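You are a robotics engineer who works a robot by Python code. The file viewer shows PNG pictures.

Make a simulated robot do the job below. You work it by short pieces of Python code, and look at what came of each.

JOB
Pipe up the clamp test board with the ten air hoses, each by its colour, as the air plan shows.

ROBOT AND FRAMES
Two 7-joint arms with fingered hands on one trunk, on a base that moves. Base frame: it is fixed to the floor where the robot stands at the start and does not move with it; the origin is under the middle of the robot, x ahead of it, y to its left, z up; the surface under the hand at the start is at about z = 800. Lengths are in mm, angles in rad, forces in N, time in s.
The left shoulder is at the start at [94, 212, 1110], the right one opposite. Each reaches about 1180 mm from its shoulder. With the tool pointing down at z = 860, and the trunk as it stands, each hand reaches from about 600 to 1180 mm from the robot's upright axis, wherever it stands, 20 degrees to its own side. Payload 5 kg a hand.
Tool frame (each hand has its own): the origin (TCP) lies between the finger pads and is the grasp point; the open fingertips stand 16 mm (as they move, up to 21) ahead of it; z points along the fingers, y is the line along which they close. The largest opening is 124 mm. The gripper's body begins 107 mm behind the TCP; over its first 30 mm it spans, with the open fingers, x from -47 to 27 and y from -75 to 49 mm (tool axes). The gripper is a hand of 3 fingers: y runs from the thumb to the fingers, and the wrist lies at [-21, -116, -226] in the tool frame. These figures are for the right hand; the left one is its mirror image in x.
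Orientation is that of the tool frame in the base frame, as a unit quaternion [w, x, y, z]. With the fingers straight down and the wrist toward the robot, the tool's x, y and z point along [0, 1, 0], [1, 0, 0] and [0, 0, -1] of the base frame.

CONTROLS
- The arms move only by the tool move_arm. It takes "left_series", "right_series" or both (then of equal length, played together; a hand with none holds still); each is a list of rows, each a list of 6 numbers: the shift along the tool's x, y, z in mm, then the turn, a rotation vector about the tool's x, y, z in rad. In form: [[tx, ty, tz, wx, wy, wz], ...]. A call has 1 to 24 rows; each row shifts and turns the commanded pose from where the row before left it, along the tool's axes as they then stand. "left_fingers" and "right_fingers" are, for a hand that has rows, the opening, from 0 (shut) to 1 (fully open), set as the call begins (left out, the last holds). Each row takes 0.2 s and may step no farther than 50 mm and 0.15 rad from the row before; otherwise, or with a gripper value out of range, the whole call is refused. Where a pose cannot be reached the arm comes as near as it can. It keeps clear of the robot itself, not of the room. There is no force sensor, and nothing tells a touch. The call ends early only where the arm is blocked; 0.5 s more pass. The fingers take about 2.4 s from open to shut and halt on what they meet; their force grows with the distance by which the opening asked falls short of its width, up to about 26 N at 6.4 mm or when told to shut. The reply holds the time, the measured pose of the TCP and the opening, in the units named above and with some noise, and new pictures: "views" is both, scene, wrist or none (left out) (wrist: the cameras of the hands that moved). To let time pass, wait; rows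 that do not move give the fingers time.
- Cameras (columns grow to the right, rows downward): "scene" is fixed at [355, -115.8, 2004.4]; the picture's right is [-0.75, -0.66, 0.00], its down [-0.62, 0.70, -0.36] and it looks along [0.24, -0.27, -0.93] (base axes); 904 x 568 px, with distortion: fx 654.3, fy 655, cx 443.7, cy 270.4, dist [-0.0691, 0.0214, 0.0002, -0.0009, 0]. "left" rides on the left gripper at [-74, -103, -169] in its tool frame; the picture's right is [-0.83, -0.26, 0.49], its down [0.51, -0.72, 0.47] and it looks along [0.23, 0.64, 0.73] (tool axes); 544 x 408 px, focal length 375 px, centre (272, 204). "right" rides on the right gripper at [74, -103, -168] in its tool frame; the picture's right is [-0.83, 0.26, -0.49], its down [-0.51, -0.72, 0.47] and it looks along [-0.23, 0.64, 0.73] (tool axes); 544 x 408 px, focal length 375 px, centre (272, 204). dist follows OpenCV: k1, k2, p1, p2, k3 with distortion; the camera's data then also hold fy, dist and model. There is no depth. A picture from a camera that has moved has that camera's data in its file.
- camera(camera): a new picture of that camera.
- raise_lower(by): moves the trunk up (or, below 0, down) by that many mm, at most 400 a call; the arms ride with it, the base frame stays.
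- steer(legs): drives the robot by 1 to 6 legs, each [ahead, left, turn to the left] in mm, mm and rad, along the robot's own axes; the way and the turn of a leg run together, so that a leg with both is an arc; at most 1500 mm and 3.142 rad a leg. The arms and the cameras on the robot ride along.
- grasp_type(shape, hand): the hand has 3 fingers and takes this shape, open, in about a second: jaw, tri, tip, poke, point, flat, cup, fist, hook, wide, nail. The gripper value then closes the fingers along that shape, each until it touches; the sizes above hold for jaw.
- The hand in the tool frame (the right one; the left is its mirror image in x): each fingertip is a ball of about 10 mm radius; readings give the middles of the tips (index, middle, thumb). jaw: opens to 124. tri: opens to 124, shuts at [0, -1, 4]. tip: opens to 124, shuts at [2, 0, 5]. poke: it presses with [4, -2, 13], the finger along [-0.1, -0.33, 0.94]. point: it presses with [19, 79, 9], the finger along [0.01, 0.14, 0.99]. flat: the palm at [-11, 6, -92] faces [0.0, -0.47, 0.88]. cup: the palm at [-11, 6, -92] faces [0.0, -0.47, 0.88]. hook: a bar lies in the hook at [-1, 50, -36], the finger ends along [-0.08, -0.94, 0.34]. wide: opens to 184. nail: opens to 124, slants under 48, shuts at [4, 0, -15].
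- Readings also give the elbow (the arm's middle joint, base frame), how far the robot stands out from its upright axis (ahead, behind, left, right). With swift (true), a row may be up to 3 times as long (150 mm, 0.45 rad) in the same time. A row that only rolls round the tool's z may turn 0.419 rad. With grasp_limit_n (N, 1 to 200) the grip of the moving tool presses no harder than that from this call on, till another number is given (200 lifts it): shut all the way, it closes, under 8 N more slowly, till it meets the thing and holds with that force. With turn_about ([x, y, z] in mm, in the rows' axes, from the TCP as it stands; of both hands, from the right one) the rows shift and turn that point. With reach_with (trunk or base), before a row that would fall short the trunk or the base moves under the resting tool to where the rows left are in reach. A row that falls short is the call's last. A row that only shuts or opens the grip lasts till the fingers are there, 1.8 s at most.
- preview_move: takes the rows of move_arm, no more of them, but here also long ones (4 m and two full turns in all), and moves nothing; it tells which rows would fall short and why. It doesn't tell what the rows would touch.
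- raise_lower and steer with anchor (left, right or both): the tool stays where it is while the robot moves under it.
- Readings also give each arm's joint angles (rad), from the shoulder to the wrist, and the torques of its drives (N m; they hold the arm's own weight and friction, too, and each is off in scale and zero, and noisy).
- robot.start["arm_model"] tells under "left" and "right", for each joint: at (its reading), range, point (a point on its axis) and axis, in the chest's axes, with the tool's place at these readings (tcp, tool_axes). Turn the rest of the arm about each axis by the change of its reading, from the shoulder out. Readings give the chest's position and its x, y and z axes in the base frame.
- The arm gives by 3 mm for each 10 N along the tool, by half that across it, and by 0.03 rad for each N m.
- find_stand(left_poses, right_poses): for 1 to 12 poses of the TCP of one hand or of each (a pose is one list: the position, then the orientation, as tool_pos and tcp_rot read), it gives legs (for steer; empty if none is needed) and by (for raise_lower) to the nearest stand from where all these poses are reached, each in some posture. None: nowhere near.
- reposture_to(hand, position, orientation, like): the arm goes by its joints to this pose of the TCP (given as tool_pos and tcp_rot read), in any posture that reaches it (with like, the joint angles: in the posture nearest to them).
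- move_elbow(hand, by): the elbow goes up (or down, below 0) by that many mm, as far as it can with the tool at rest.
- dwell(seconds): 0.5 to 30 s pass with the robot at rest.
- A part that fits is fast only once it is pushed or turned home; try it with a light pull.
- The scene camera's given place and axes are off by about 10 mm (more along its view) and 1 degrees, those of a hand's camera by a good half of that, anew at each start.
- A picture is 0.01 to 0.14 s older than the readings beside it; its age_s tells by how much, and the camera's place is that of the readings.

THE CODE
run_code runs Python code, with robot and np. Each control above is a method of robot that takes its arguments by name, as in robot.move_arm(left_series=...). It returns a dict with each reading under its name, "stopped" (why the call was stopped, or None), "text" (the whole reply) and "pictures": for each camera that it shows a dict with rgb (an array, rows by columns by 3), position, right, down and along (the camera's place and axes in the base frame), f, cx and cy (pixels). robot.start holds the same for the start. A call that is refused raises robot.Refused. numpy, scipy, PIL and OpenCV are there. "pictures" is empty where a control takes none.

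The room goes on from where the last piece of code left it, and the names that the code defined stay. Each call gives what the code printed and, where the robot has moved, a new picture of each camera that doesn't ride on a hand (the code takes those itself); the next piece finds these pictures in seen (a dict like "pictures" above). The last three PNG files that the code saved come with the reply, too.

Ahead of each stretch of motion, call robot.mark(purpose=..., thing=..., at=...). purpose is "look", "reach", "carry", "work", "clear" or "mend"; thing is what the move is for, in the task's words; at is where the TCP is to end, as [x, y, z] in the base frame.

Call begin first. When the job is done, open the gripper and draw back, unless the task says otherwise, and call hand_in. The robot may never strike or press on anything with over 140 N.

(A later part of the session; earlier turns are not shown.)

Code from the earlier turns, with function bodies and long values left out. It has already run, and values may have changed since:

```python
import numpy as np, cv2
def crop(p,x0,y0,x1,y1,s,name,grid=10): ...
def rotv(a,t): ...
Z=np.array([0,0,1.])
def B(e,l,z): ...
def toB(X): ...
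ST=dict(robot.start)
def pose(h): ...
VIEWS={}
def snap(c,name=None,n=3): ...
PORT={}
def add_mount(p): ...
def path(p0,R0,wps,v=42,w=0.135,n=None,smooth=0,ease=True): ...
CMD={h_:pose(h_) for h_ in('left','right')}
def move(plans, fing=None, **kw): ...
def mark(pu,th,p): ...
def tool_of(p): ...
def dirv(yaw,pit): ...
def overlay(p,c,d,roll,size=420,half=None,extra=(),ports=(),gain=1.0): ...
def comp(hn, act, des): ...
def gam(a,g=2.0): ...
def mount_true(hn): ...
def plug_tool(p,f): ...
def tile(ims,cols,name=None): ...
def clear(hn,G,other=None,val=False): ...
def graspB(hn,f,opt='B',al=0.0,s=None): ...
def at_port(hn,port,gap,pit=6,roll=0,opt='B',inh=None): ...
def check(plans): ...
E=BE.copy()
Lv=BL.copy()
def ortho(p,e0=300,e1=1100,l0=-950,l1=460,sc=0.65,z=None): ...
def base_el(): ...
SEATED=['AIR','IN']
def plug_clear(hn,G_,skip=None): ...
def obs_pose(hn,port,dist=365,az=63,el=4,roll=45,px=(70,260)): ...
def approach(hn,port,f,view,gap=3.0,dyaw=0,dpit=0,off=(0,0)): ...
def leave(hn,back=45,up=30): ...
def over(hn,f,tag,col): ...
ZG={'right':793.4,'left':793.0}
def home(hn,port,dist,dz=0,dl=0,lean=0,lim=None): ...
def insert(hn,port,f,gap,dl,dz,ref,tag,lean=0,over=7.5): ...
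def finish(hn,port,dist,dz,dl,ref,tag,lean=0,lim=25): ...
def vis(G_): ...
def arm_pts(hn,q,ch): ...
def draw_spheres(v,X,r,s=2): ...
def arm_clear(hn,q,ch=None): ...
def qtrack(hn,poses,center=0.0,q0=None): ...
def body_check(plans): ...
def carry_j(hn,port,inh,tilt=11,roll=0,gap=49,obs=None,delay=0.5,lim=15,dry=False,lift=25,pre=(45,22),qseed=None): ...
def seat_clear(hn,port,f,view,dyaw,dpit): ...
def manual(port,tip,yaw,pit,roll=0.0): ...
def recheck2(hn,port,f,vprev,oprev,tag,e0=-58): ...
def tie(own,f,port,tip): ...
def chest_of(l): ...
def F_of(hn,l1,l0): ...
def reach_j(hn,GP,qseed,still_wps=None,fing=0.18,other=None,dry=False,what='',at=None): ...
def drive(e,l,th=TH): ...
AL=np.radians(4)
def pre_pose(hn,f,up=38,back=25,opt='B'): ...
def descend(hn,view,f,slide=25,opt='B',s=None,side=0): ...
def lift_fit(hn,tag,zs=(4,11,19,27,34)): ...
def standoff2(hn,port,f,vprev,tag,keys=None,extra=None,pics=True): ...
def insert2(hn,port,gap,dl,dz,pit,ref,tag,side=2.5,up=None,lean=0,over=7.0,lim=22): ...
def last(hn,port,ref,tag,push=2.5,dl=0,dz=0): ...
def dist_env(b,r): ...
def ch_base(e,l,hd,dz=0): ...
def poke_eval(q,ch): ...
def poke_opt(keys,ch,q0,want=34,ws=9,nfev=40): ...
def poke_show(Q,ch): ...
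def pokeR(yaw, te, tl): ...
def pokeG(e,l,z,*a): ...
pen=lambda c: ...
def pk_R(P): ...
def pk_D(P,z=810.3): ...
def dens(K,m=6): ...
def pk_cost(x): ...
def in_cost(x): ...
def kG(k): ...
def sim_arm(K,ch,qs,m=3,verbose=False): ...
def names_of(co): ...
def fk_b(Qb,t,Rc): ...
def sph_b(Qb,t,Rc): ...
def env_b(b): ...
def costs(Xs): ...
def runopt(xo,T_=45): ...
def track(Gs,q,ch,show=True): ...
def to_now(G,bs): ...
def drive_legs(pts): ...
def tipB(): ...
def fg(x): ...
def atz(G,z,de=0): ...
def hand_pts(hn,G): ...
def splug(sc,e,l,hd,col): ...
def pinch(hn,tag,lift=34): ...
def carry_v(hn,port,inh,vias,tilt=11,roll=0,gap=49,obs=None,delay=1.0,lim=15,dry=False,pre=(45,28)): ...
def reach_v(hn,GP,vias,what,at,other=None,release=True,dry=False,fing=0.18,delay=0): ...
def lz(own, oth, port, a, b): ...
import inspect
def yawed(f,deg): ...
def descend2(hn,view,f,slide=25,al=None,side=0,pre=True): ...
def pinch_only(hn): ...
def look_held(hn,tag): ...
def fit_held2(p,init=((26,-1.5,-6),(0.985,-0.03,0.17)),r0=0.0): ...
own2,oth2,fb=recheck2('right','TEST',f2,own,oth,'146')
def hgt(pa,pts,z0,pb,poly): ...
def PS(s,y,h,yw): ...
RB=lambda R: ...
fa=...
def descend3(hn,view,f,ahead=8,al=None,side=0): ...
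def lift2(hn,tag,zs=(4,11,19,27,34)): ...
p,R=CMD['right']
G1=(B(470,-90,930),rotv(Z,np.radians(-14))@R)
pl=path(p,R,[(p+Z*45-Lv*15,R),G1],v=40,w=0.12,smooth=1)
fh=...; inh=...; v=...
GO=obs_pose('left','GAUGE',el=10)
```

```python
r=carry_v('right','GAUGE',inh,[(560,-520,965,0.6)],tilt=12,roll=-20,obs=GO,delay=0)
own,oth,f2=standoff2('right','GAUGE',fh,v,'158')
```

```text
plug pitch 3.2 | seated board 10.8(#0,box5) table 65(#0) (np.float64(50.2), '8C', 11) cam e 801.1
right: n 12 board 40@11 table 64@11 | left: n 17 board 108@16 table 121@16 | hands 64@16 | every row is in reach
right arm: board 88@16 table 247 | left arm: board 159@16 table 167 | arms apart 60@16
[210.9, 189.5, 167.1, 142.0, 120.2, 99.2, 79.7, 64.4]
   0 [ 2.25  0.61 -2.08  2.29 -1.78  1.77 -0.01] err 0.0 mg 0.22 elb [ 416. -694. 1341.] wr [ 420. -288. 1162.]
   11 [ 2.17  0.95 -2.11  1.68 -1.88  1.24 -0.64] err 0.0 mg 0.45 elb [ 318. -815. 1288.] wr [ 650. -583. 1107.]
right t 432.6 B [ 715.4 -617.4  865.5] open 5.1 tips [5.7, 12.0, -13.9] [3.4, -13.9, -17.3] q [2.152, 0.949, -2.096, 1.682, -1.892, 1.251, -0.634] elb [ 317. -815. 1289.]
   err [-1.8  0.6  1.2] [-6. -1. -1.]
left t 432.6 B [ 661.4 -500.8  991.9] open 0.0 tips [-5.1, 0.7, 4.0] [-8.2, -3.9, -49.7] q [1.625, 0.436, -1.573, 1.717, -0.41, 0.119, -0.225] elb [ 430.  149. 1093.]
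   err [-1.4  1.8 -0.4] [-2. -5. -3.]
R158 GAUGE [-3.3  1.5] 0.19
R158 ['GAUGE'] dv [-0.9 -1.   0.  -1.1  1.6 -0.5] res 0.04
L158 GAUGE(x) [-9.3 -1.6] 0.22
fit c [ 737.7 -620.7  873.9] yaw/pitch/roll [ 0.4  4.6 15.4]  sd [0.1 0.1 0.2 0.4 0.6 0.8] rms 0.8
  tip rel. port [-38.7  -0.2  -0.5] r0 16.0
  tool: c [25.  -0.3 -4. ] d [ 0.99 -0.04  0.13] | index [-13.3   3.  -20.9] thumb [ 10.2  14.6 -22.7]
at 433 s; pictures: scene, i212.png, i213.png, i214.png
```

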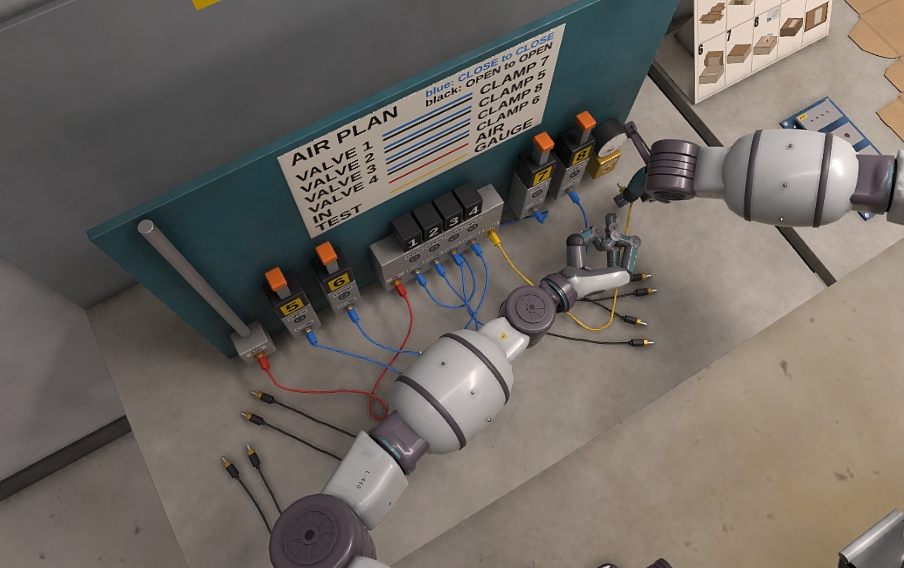

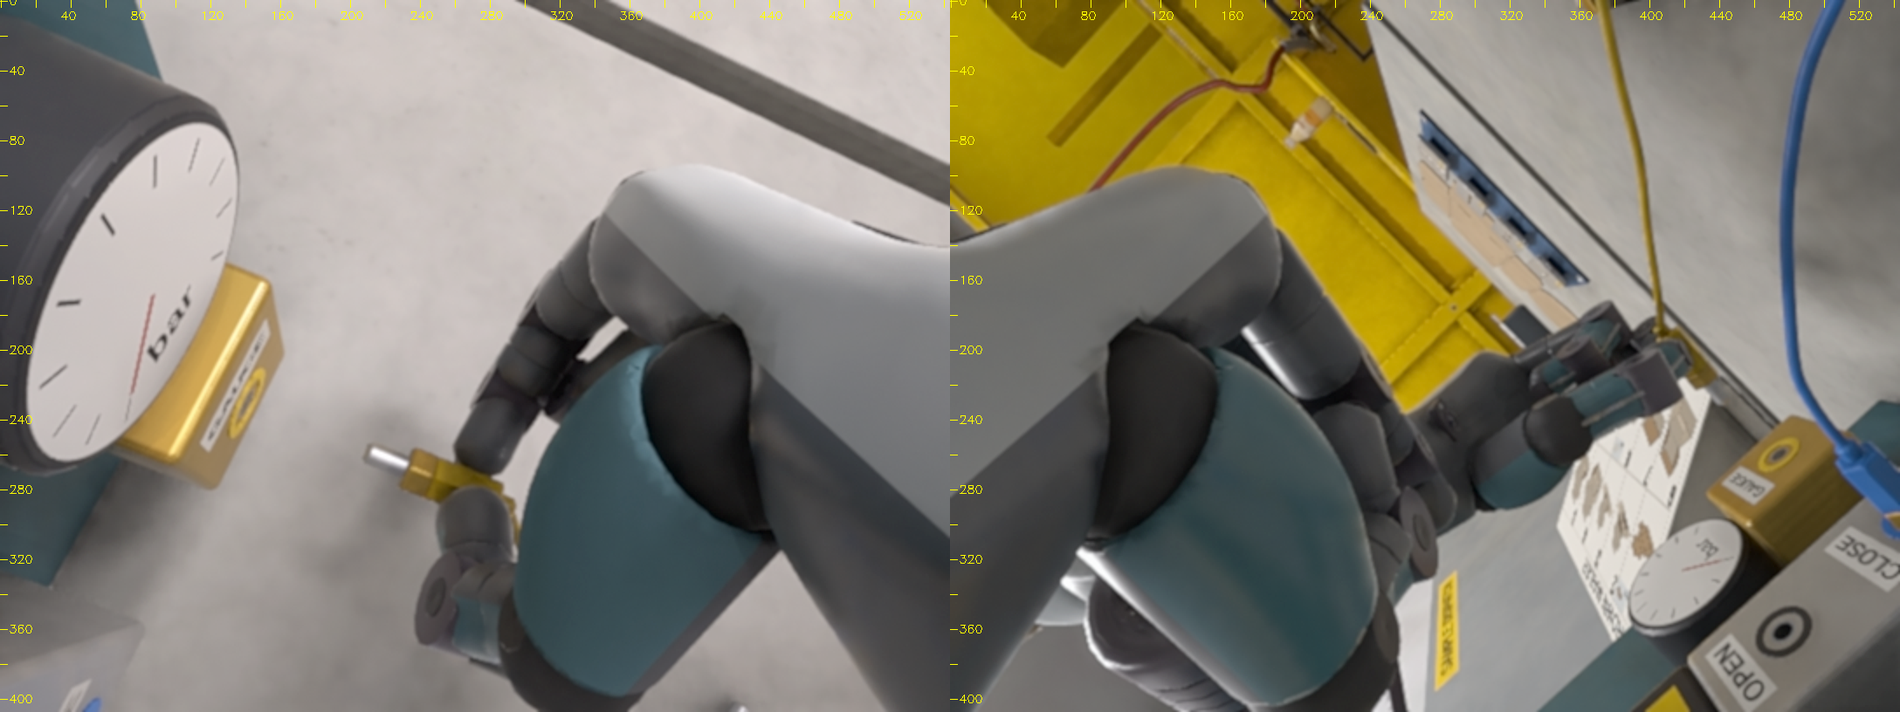

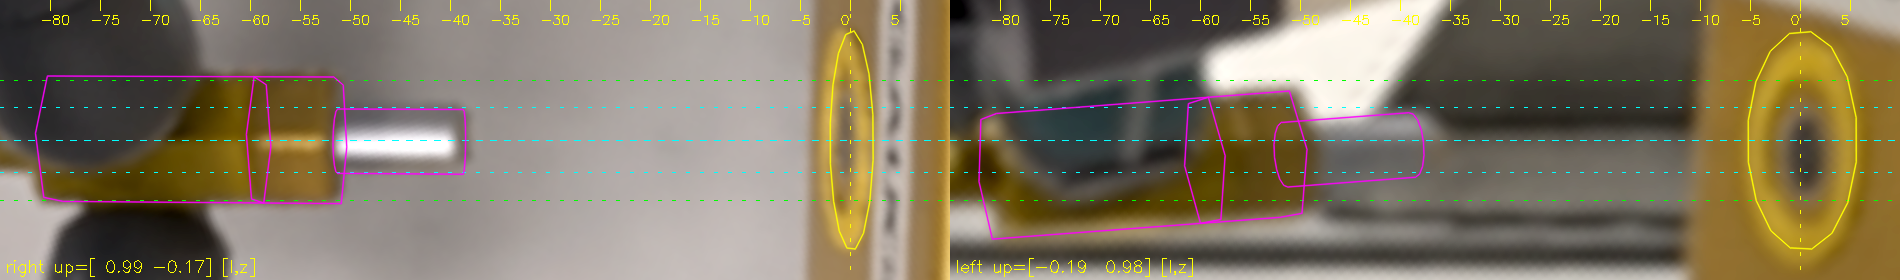

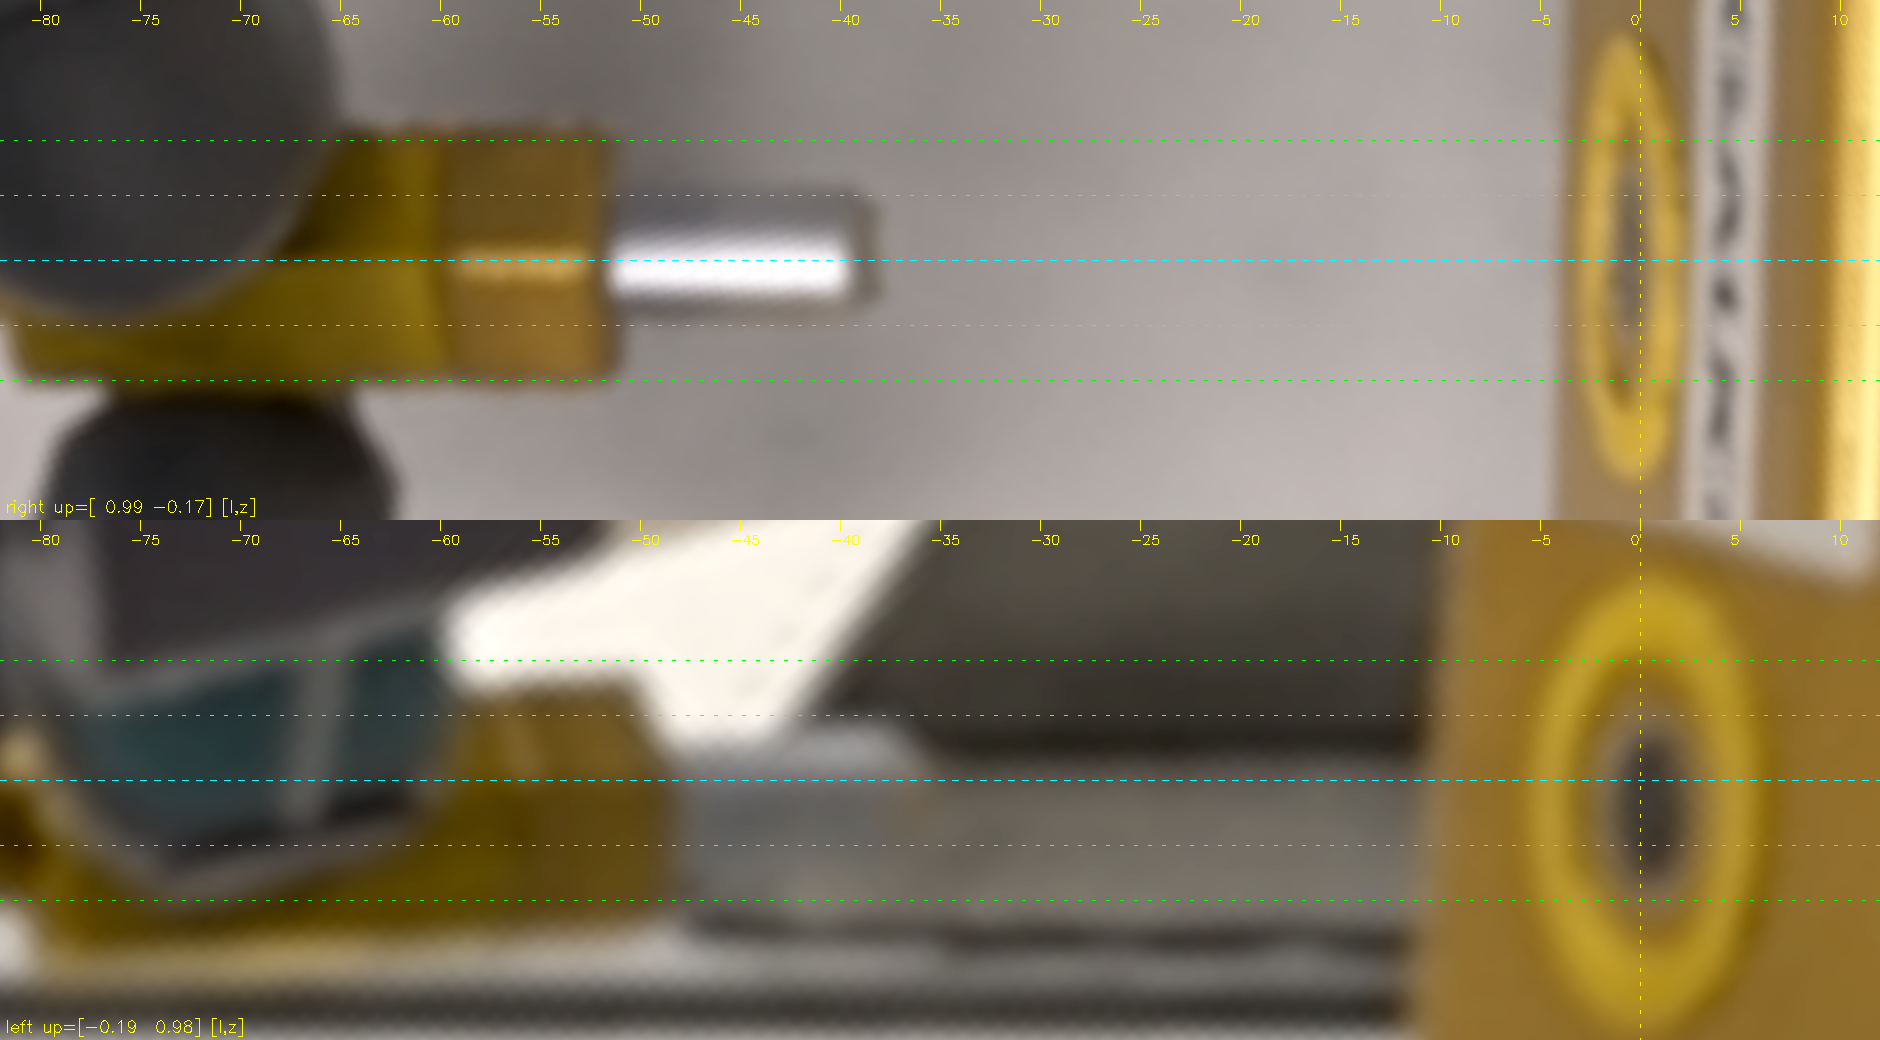

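```python
l_,z_=lz(own,oth,'GAUGE',0.2,0.7)
f2=manual('GAUGE',(-37.8,l_,z_),0.3,4.4,f2[2])
seat_clear('right','GAUGE',f2,own,-1.8,-1.2)
approach('right','GAUGE',f2,own,gap=5.5,dyaw=-1.8,dpit=-1.2,off=(0,-0.3))
own2,oth2,fb=recheck2('right','GAUGE',f2,own,oth,'159');oth2['mate']=own2
```

```text
l,z [0.33 0.78]
seated: board 9.7(#19,box0) table 65(#0) (np.float64(49.4), '8C', 11) cam e 804.5
right t 433.8 B [ 746.8 -615.8  866.3] open 4.7 tips [5.7, 12.0, -13.9] [3.2, -14.1, -15.8] q [2.152, 0.881, -2.096, 1.567, -1.822, 1.251, -0.675] elb [ 341. -793. 1287.]
   err [-2.6  1.4  2.3] [-3. -0.  4.]
  by readings [-4.6  0.4  1. ]
Traceback (most recent call last):
  File "code288", line 5, in <module>
    own2,oth2,fb=recheck2('right','GAUGE',f2,own,oth,'159');oth2['mate']=own2
                 ~~~~~~~~^^^^^^^^^^^^^^^^^^^^^^^^^^^^^^^^^^
  File "code194", line 7, in recheck2
    sh,npt=retie(b,oprev,own,port);x,cc=hand_dz(oprev,oth,vprev,f,fb[0]-f[0],port);print('  watcher shift',sh.round(2),npt,'hand de,dz',x.round(2),'corr',round(cc,2))
           ~~~~~^^^^^^^^^^^^^^^^^^
  File "code150", line 6, in retie
    for k in('position','right','down','along','dv'): p[k]=ref[k].copy()
                                                           ~~~^^^
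KeyError: 'dv'
at 434 s; pictures: scene
```

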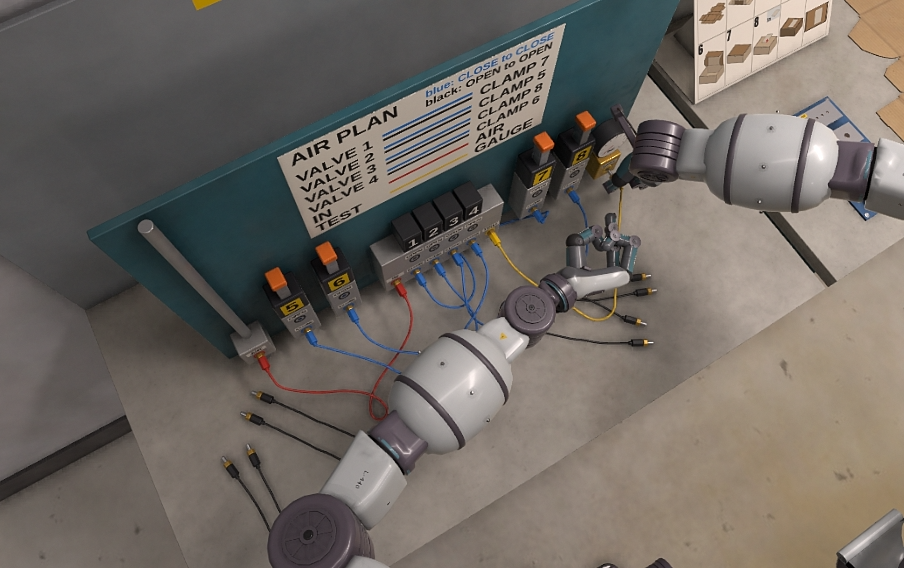

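```python
oth['dv']=np.zeros(6)
own2,oth2,fb=recheck2('right','GAUGE',f2,own,oth,'159');oth2['mate']=own2
```

```text
by readings [-4.6  0.4  1. ]
  watcher shift [ 0.6  -0.93] 1767 hand de,dz [4.9 0.9] corr 0.66
  ring edge-on e,y,contrast [-0.2   0.5   0.25]
at 434 s; pictures: i215.png
```

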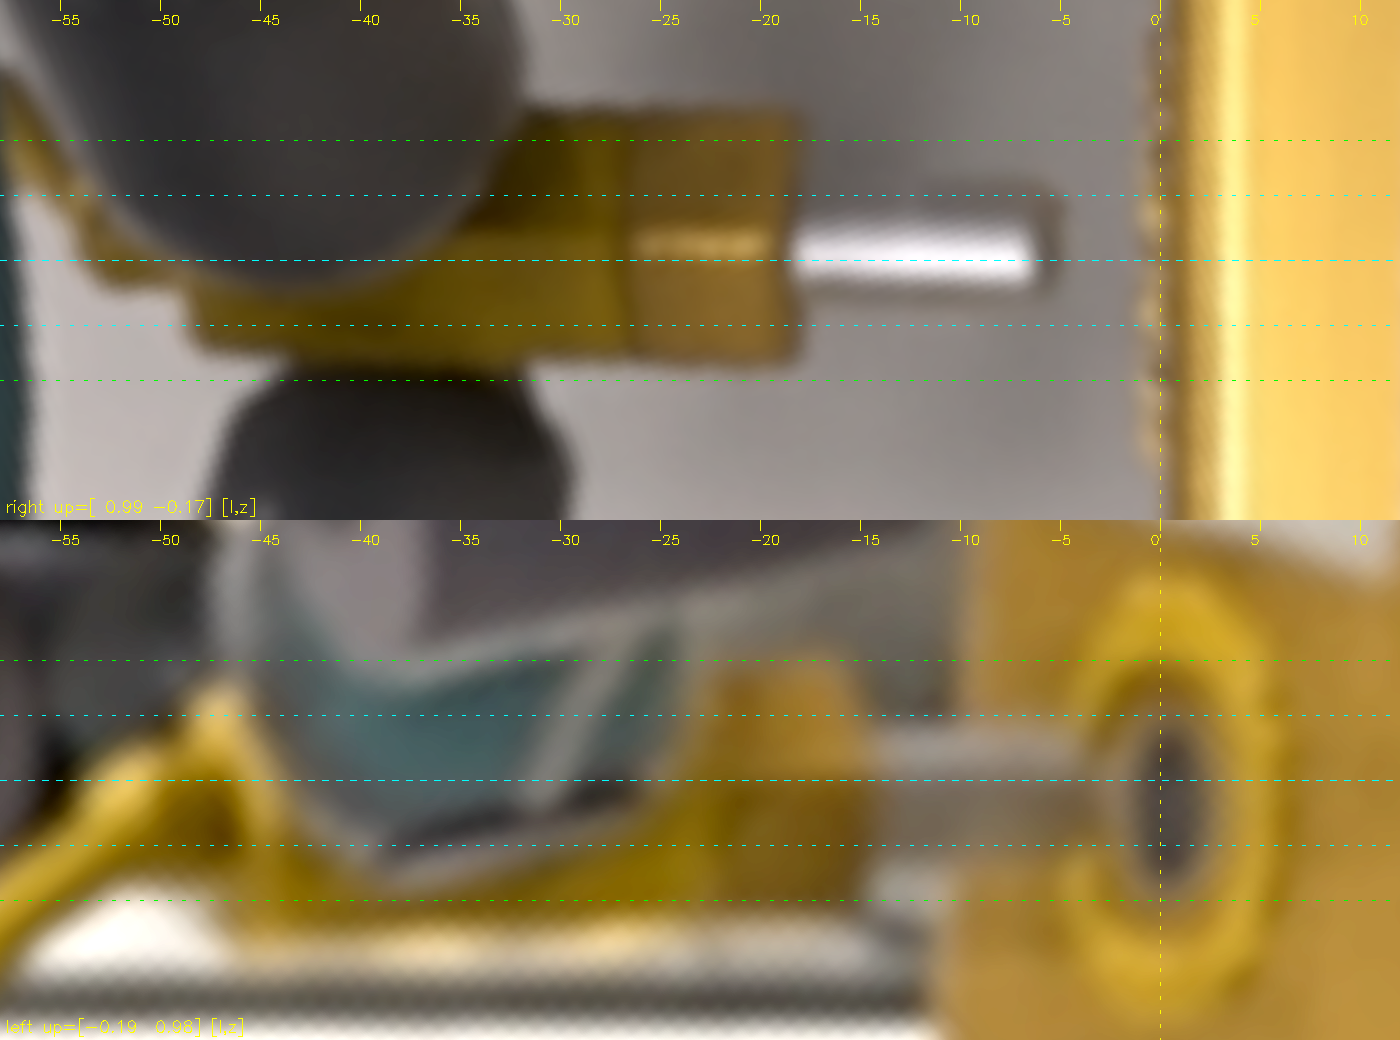

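```python
insert2('right','GAUGE',4.3,-0.5,-1.2,3.0,oth2,'160',side=1.5,over=9.0)
```

```text
right t 435.0 B [ 756.2 -617.1  864.3] open 4.7 tips [5.7, 12.0, -13.9] [1.6, -13.3, -16.7] q [2.143, 0.866, -2.089, 1.536, -1.815, 1.246, -0.689] elb [ 345. -788. 1285.]
   err [-2.9  0.   1.2] [-3. -2.  3.]
hand pushes with [ 2.5  0.6 -0.1] res [-0.2 -0.6  0.   1.  -0.   0.4  1.3] | full [ 4.3 -1.3 -0.1] [0.53 0.42 0.17]
right t 436.2 B [ 771.  -616.9  866. ] open 4.2 tips [7.2, 12.3, -13.2] [-1.5, -13.9, -15.8] q [2.131, 0.84, -2.077, 1.484, -1.794, 1.251, -0.714] elb [ 355. -779. 1282.]
   err [-5.4 -0.8  2. ] [-1.  3. -6.]
hand pushes with [13.6  2.6  0.3] res [-1.4 -0.9  1.4  0.7  0.4  1.   2.4] | full [12.5 -0.5  1.1] [ 0.83 -0.36  0.48]
  camera e 812.1
at 436 s; pictures: scene, i216.png
```

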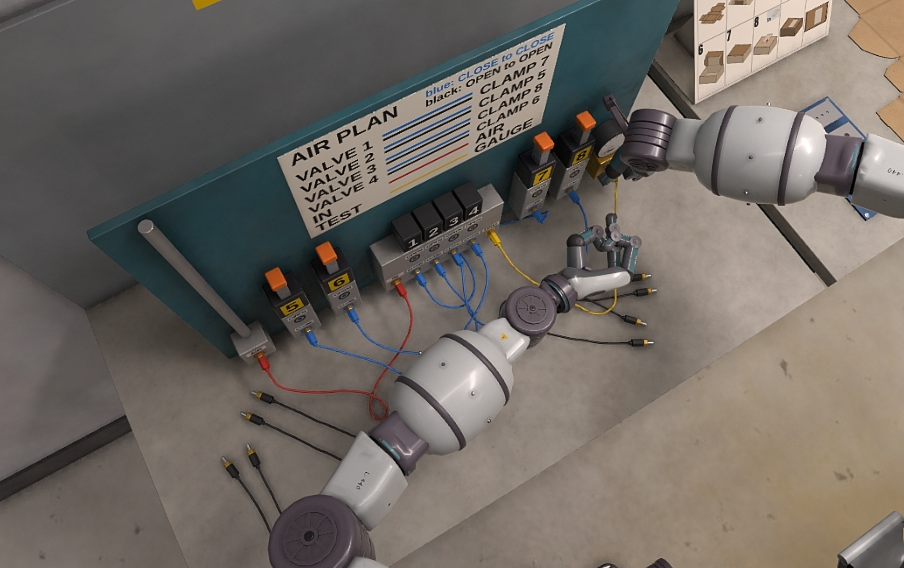

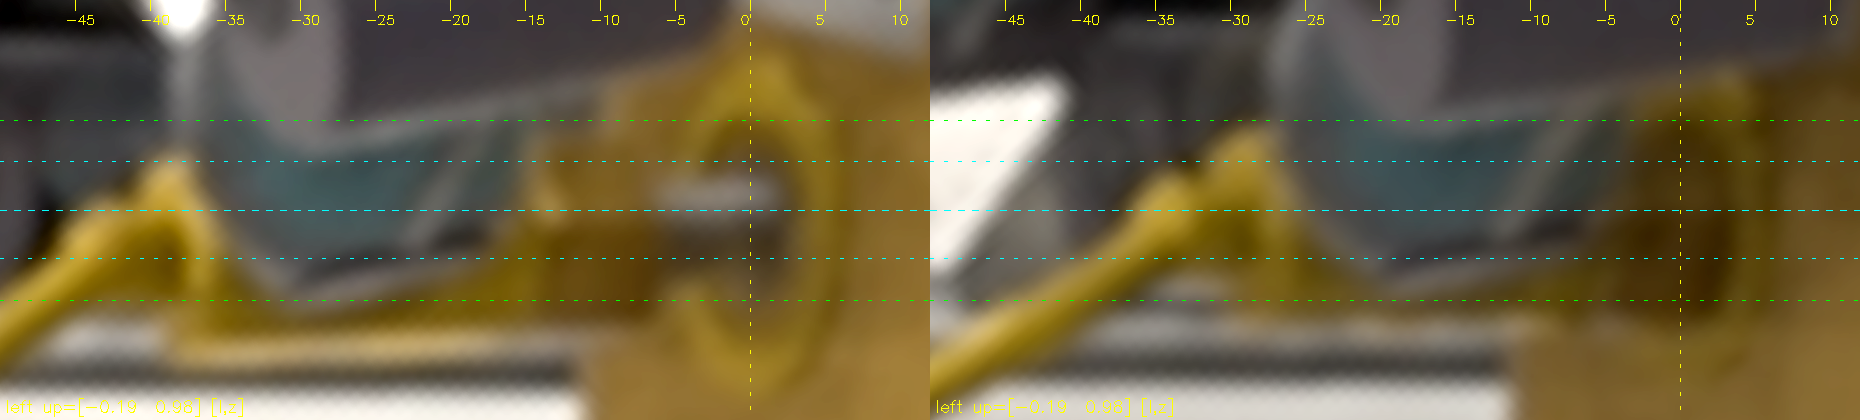

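```python
last('right','GAUGE',oth2,'161',push=2.0,dl=0.5)
print(toB(pose('right')[0]+pose('right')[1]@mount_true('right')[0]))
```

```text
right t 436.8 B [ 773.4 -617.1  865.1] open 4.2 tips [6.5, 11.4, -13.4] [-0.8, -14.7, -16.5] q [2.131, 0.836, -2.077, 1.478, -1.796, 1.25, -0.714] elb [ 354. -779. 1284.]
   err [-5.  -1.5  1.1] [-2.  1. -6.]
hand pushes with [13.8  3.6  0.7] res [-0.8 -1.   0.6  0.8  0.1  0.8  1.9] | full [13.1  0.8  1.4] [ 0.79 -0.2   0.39]
right t 437.7 B [ 769.8 -616.   865.7] open 4.7 tips [6.5, 11.4, -13.4] [0.0, -13.7, -17.0] q [2.133, 0.846, -2.075, 1.496, -1.803, 1.25, -0.705] elb [ 353. -782. 1282.]
   err [ 1.7 -0.4  1.7] [-0. -1. -2.]
hand pushes with [-7.8  3.1 -1.5] res [-0.1 -0.2 -0.   0.9  0.8  0.4  2.4] | full [-5.4  1.9 -1.8] [0.22 0.44 0.2 ]
[ 809.79 -587.42 1073.73]
at 438 s; pictures: scene, i217.png
```

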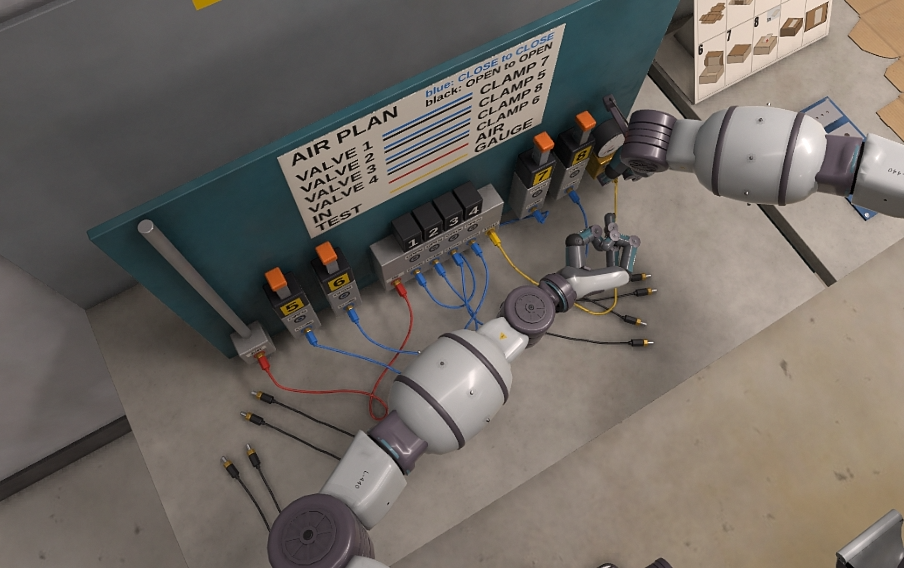

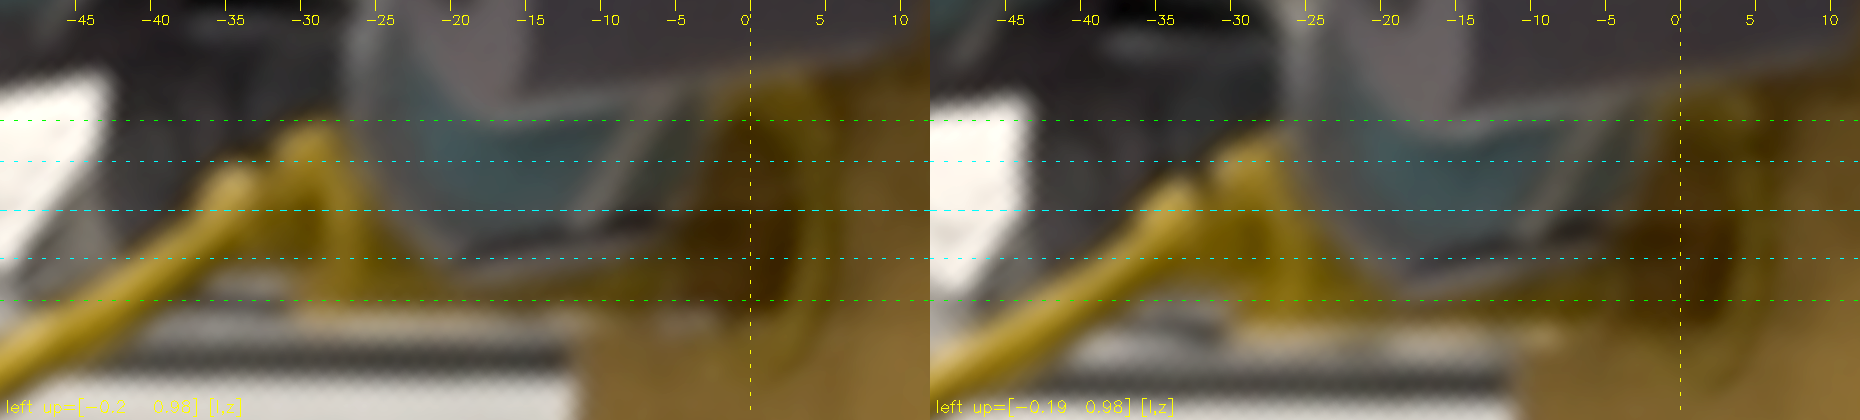

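```python
SEATED.append('GAUGE')
inh0=(np.array([26,-1.5,-5.]),np.array([0.99,-0.03,0.13]))
keep=list(SEATED)
for port,ex in (('1O',[]),('2O',['1O']),('4O',['3O']),('5O',[]),('6O',['5O']),('7O',[]),('8O',['7O'])):
    SEATED[:]=keep+ex
    for roll in (-10,-17,-22):
        o=[]
        for tilt in (11,13):
            pit=tilt-np.degrees(np.arcsin(inh0[1][2]));GS=at_port('right',port,0,pit,roll,'B',inh0);o.append((clear('right',GS).split(' table')[0],float(plug_clear('right',GS)[0])))
        print(port,roll,o)
SEATED[:]=keep
sc=snap('scene','S161',n=5);tile([gam(ortho(sc,380,860,-720,-200,sc=2.2),1.2),gam(ortho(VIEWS['R157'] if not isinstance(VIEWS['R157'],tuple) else VIEWS['R157'][0],380,860,-680,-340,sc=2.2),1.2)],2)
```

```text
1O -10 [('board 10.6(#19,box0)', 48.5), ('board 12.6(#10,box1)', 47.7)]
1O -17 [('board 11.1(#19,box0)', 45.3), ('board 12.2(#2,box1)', 44.5)]
1O -22 [('board 11.3(#19,box0)', 42.0), ('board 11.7(#2,box1)', 41.2)]
2O -10 [('board 10.6(#19,box0)', 4.6), ('board 12.6(#10,box1)', 3.7)]
2O -17 [('board 11.1(#19,box0)', 9.3), ('board 12.2(#2,box1)', 8.5)]
2O -22 [('board 11.3(#19,box0)', 12.4), ('board 11.7(#2,box1)', 11.8)]
4O -10 [('board 10.6(#19,box0)', 4.6), ('board 12.6(#10,box1)', 3.7)]
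4O -17 [('board 11.1(#19,box0)', 9.3), ('board 12.3(#1,box1)', 8.4)]
4O -22 [('board 11.3(#19,box0)', 12.4), ('board 11.9(#2,box1)', 11.8)]
5O -10 [('board -8.5(#19,box4)', 48.5), ('board -8.1(#19,box4)', 47.7)]
5O -17 [('board 11.1(#19,box0)', 46.6), ('board 12.2(#2,box8)', 45.8)]
5O -22 [('board 11.3(#19,box0)', 45.2), ('board 11.7(#2,box8)', 44.4)]
6O -10 [('board 10.6(#19,box0)', 36.5), ('board 12.6(#10,box8)', 36.1)]
6O -17 [('board 11.1(#19,box0)', 41.3), ('board 12.5(#0,box8)', 40.9)]
6O -22 [('board 11.3(#19,box0)', 44.8), ('board 12.3(#0,box8)', 44.4)]
7O -10 [('board 10.6(#19,box0)', 48.5), ('board 12.6(#10,box10)', 47.7)]
7O -17 [('board 11.0(#19,box0)', 46.6), ('board 12.2(#2,box12)', 45.8)]
7O -22 [('board 11.3(#19,box0)', 45.2), ('board 11.6(#2,box12)', 44.4)]
8O -10 [('board 10.6(#19,box0)', 36.6), ('board 12.6(#10,box12)', 36.2)]
8O -17 [('board 11.1(#19,box0)', 41.4), ('board 12.3(#2,box5)', 40.9)]
8O -22 [('board 11.3(#19,box0)', 44.9), ('board 11.7(#2,box5)', 44.4)]
at 438 s; pictures: i218.png
```

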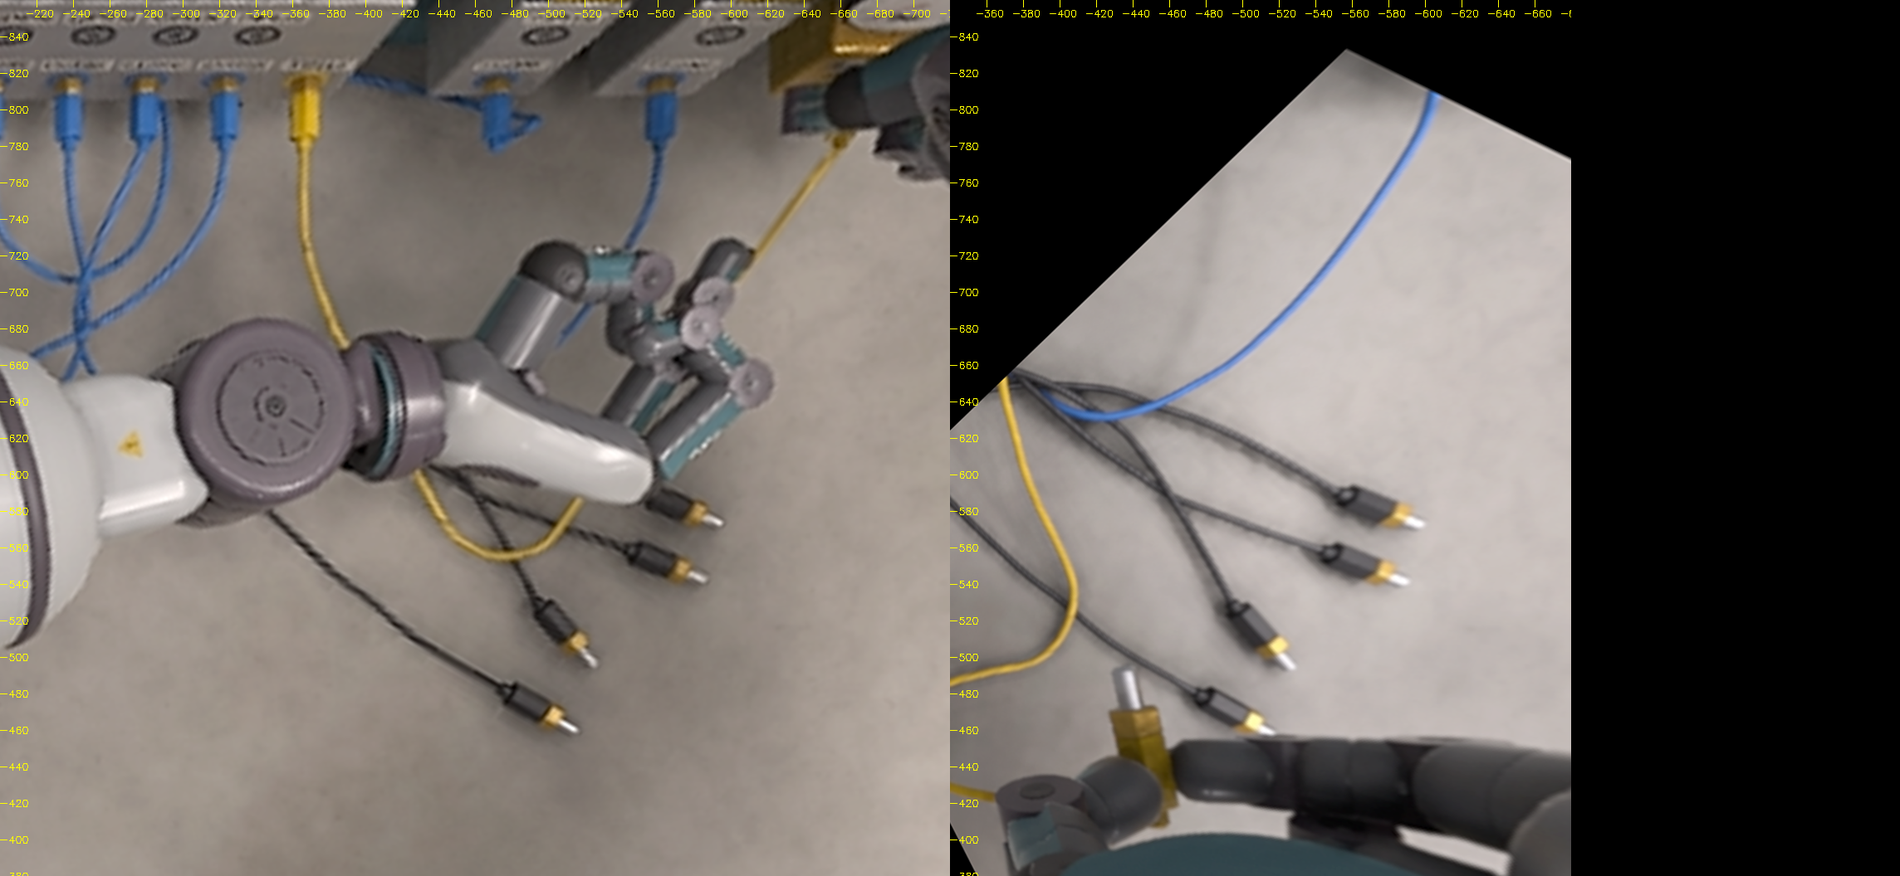

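```python
def VW(k): p_=VIEWS[k];return p_[0] if isinstance(p_,tuple) else p_
ims=[gam(ortho(VW(k),440,720,-620,-240,sc=2.4),1.3) for k in ('S126','S132','S135','S148')]
tile(ims,2)
```

```text
at 438 s; pictures: i219.png
```

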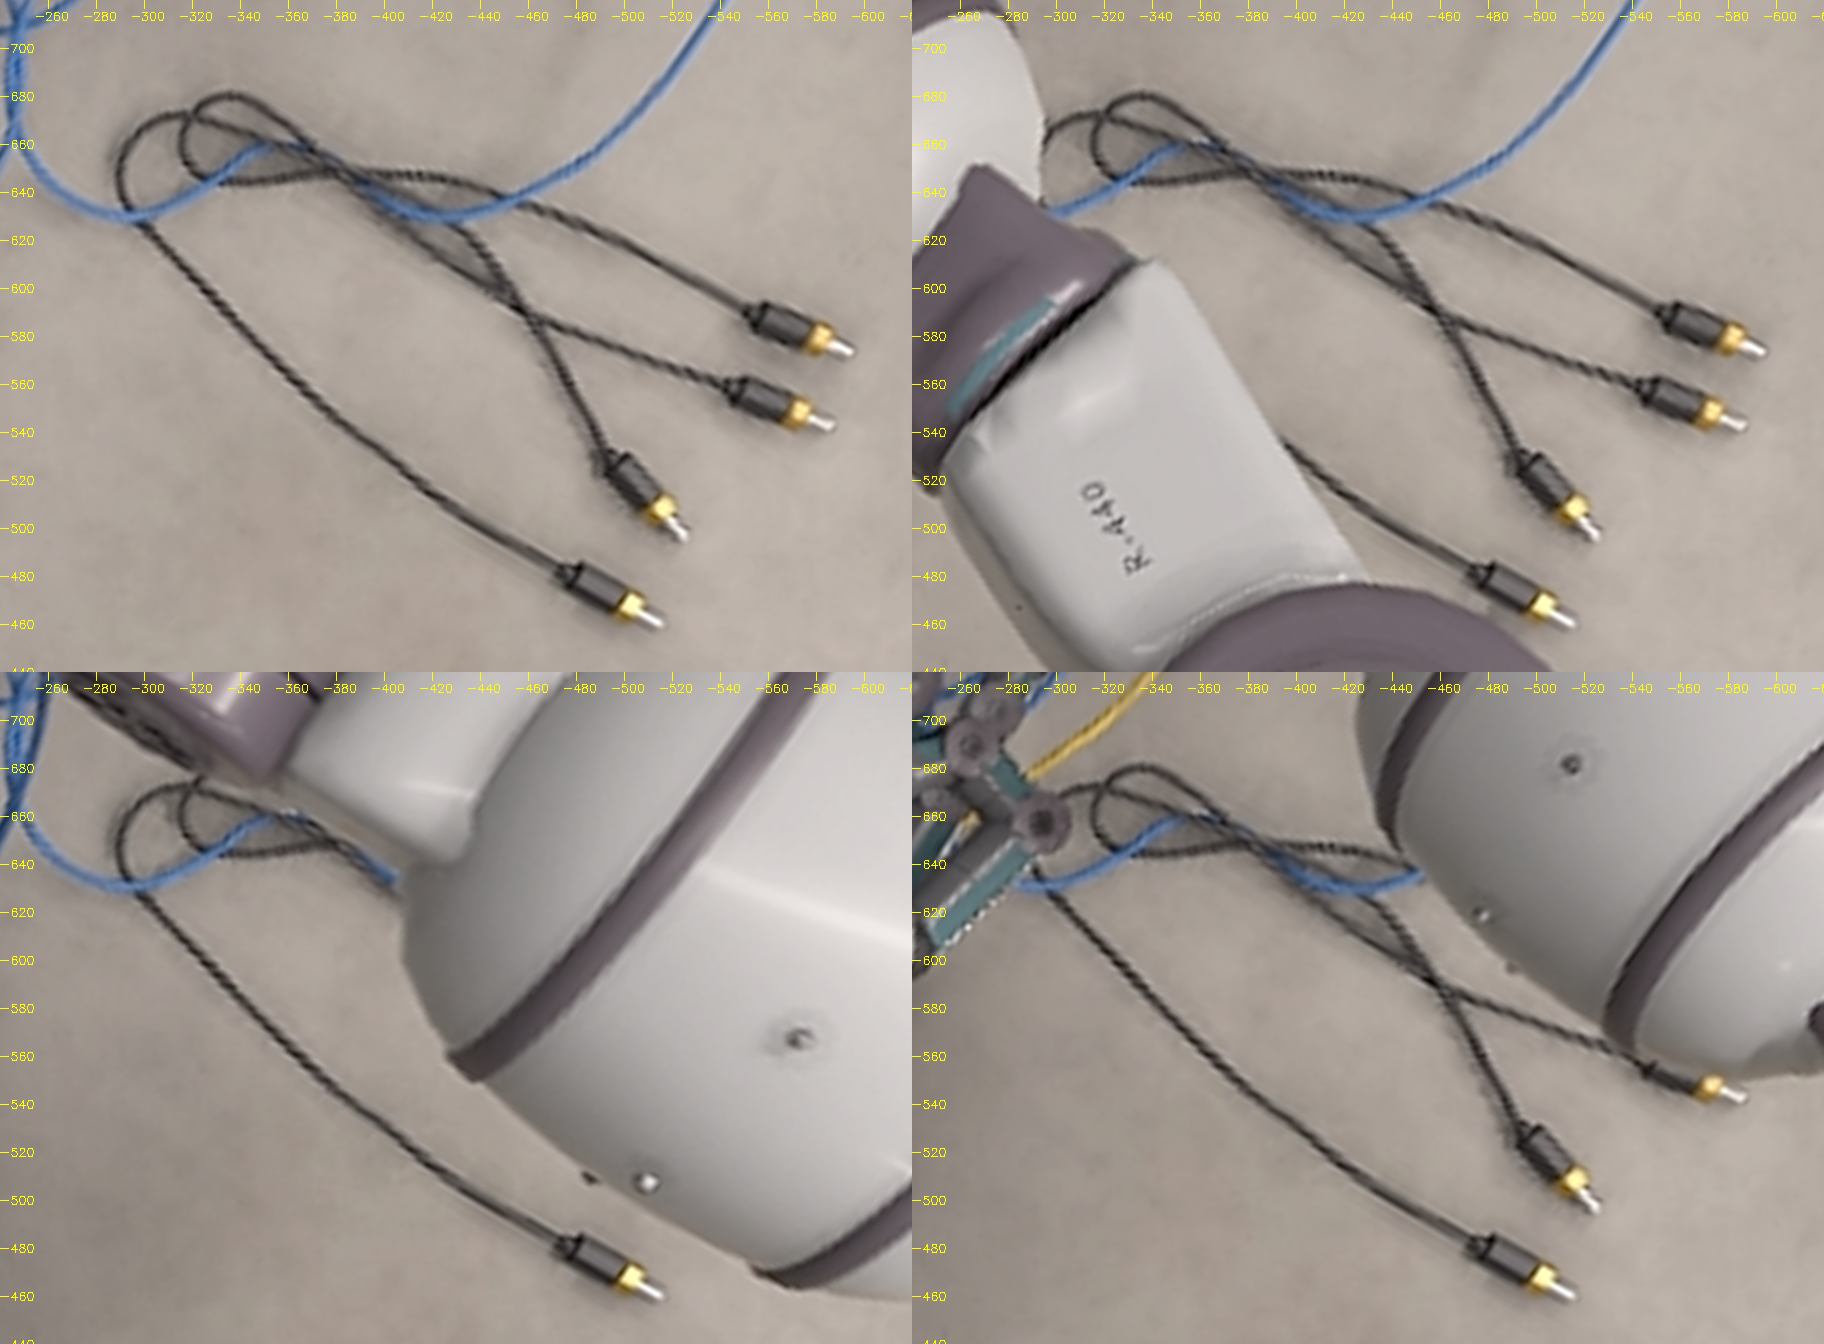

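```python
fk2=splug(sc,505,-518,-140,'black')
GP=pre_pose('right',fk2,up=42,back=6);Gg=graspB('right',fk2,'B',al=AL)
GO=obs_pose('left','7O',el=4);print(toB(GO[0]).round())
GW=(GO[0]+Lv*380-E*60,GO[1])
oth_pl={'left':path(*CMD['left'],[GW],v=42,w=0.13,smooth=1)}
pl=reach_j('right',GP,[1.5,1.0,-1.4,1.9,-1.4,1.3,1.75],leave('right'),other=oth_pl,dry=True,what='black hose plug',at=Gg[0])
print([toB(g_[0]).round().tolist() for g_ in pl['right'][::3]])
```

```text
fit c [ 504.5 -514.6  806.5] yaw/pitch/roll [-137.9   -0.1    1.4]  sd [0.3 0.2 0.1 0.7 0.3 1.9] rms 0.95
[ 658. -314. 1035.]
q1 [ 1.61  0.98 -1.45  1.71 -1.18  1.48  1.51] 0.0 0.53 [ 290. -821. 1146.]
right: n 23 board 4@0 table 40@22 | left: n 15 board 113@0 table 122@0 | hands 93@0 | every row is in reach
right arm: board 41@1 table 193 | left arm: board 162@0 table 168 | arms apart 85@0
   0 [ 2.13  0.84 -2.08  1.5  -1.8   1.25 -0.71] err 0.0 mg 0.49 elb [ 355. -782. 1281.] wr [ 710. -579. 1108.]
   22 [ 2.05  0.93 -2.06  1.71 -0.92  1.24  1.37] err 0.0 mg 0.51 elb [ 327. -809. 1254.] wr [ 632. -554. 1058.]
[[770.0, -616.0, 864.0], [760.0, -623.0, 884.0], [701.0, -610.0, 919.0], [665.0, -582.0, 950.0], [628.0, -562.0, 964.0], [593.0, -545.0, 954.0], [563.0, -525.0, 915.0], [534.0, -499.0, 850.0]]
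at 438 s; pictures: scene
```

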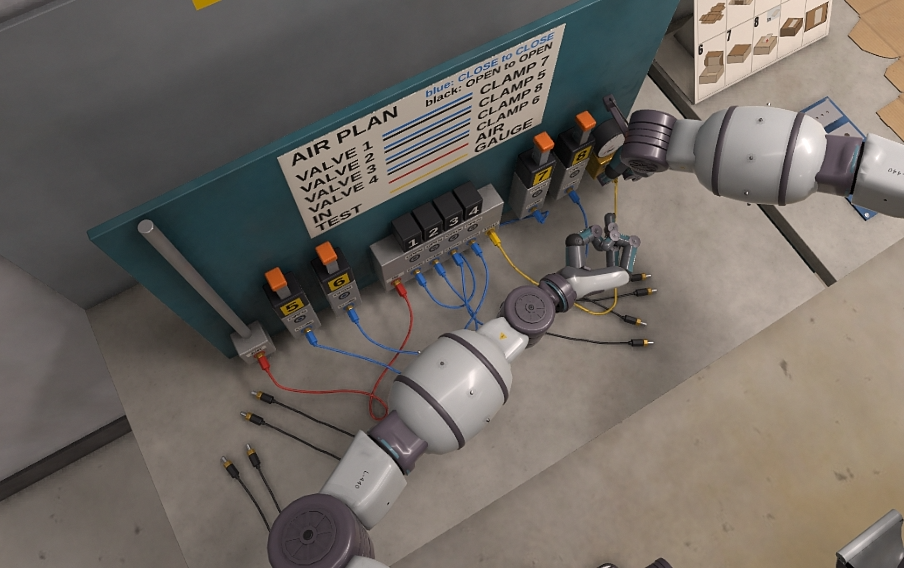

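```python
pl=reach_j('right',GP,[1.5,1.0,-1.4,1.9,-1.4,1.3,1.75],leave('right'),other=oth_pl,what='black hose plug',at=Gg[0])
v,fa=over('right',fk2,'162','black')
```

```text
q1 [ 1.61  0.98 -1.45  1.71 -1.18  1.48  1.51] 0.0 0.53 [ 290. -821. 1146.]
right: n 23 board 4@0 table 40@22 | left: n 15 board 113@0 table 122@0 | hands 93@0 | every row is in reach
right arm: board 41@1 table 193 | left arm: board 162@0 table 168 | arms apart 85@0
   0 [ 2.13  0.84 -2.08  1.5  -1.8   1.25 -0.71] err 0.0 mg 0.49 elb [ 355. -782. 1281.] wr [ 710. -579. 1108.]
   22 [ 2.05  0.93 -2.06  1.71 -0.92  1.24  1.37] err 0.0 mg 0.51 elb [ 327. -809. 1254.] wr [ 632. -554. 1058.]
right t 442.6 B [ 526.7 -491.4  835.8] open 23.3 tips [4.7, 21.0, -15.0] [2.3, -22.7, -17.4] q [2.042, 0.923, -2.054, 1.703, -0.925, 1.237, 1.374] elb [ 327. -807. 1256.]
   err [-0.7  1.8  0.8] [-8.  2. -4.]
left t 442.6 B [ 595.1   68.3 1035.4] open 0.0 tips [-5.1, 0.7, 4.0] [-8.2, -3.9, -49.7] q [1.206, 1.375, -1.117, 1.787, -0.045, 1.028, -0.614] elb [ 111.  442. 1184.]
   err [-3.2  2.2  0.3] [-4.  0.  4.]
fit c [ 506.7 -513.3  806.5] yaw/pitch/roll [-139.7   -0.3   -5.5]  sd [0.1 0.1 0.2 0.4 0.5 1.4] rms 0.83
at 443 s; pictures: scene, i220.png
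```

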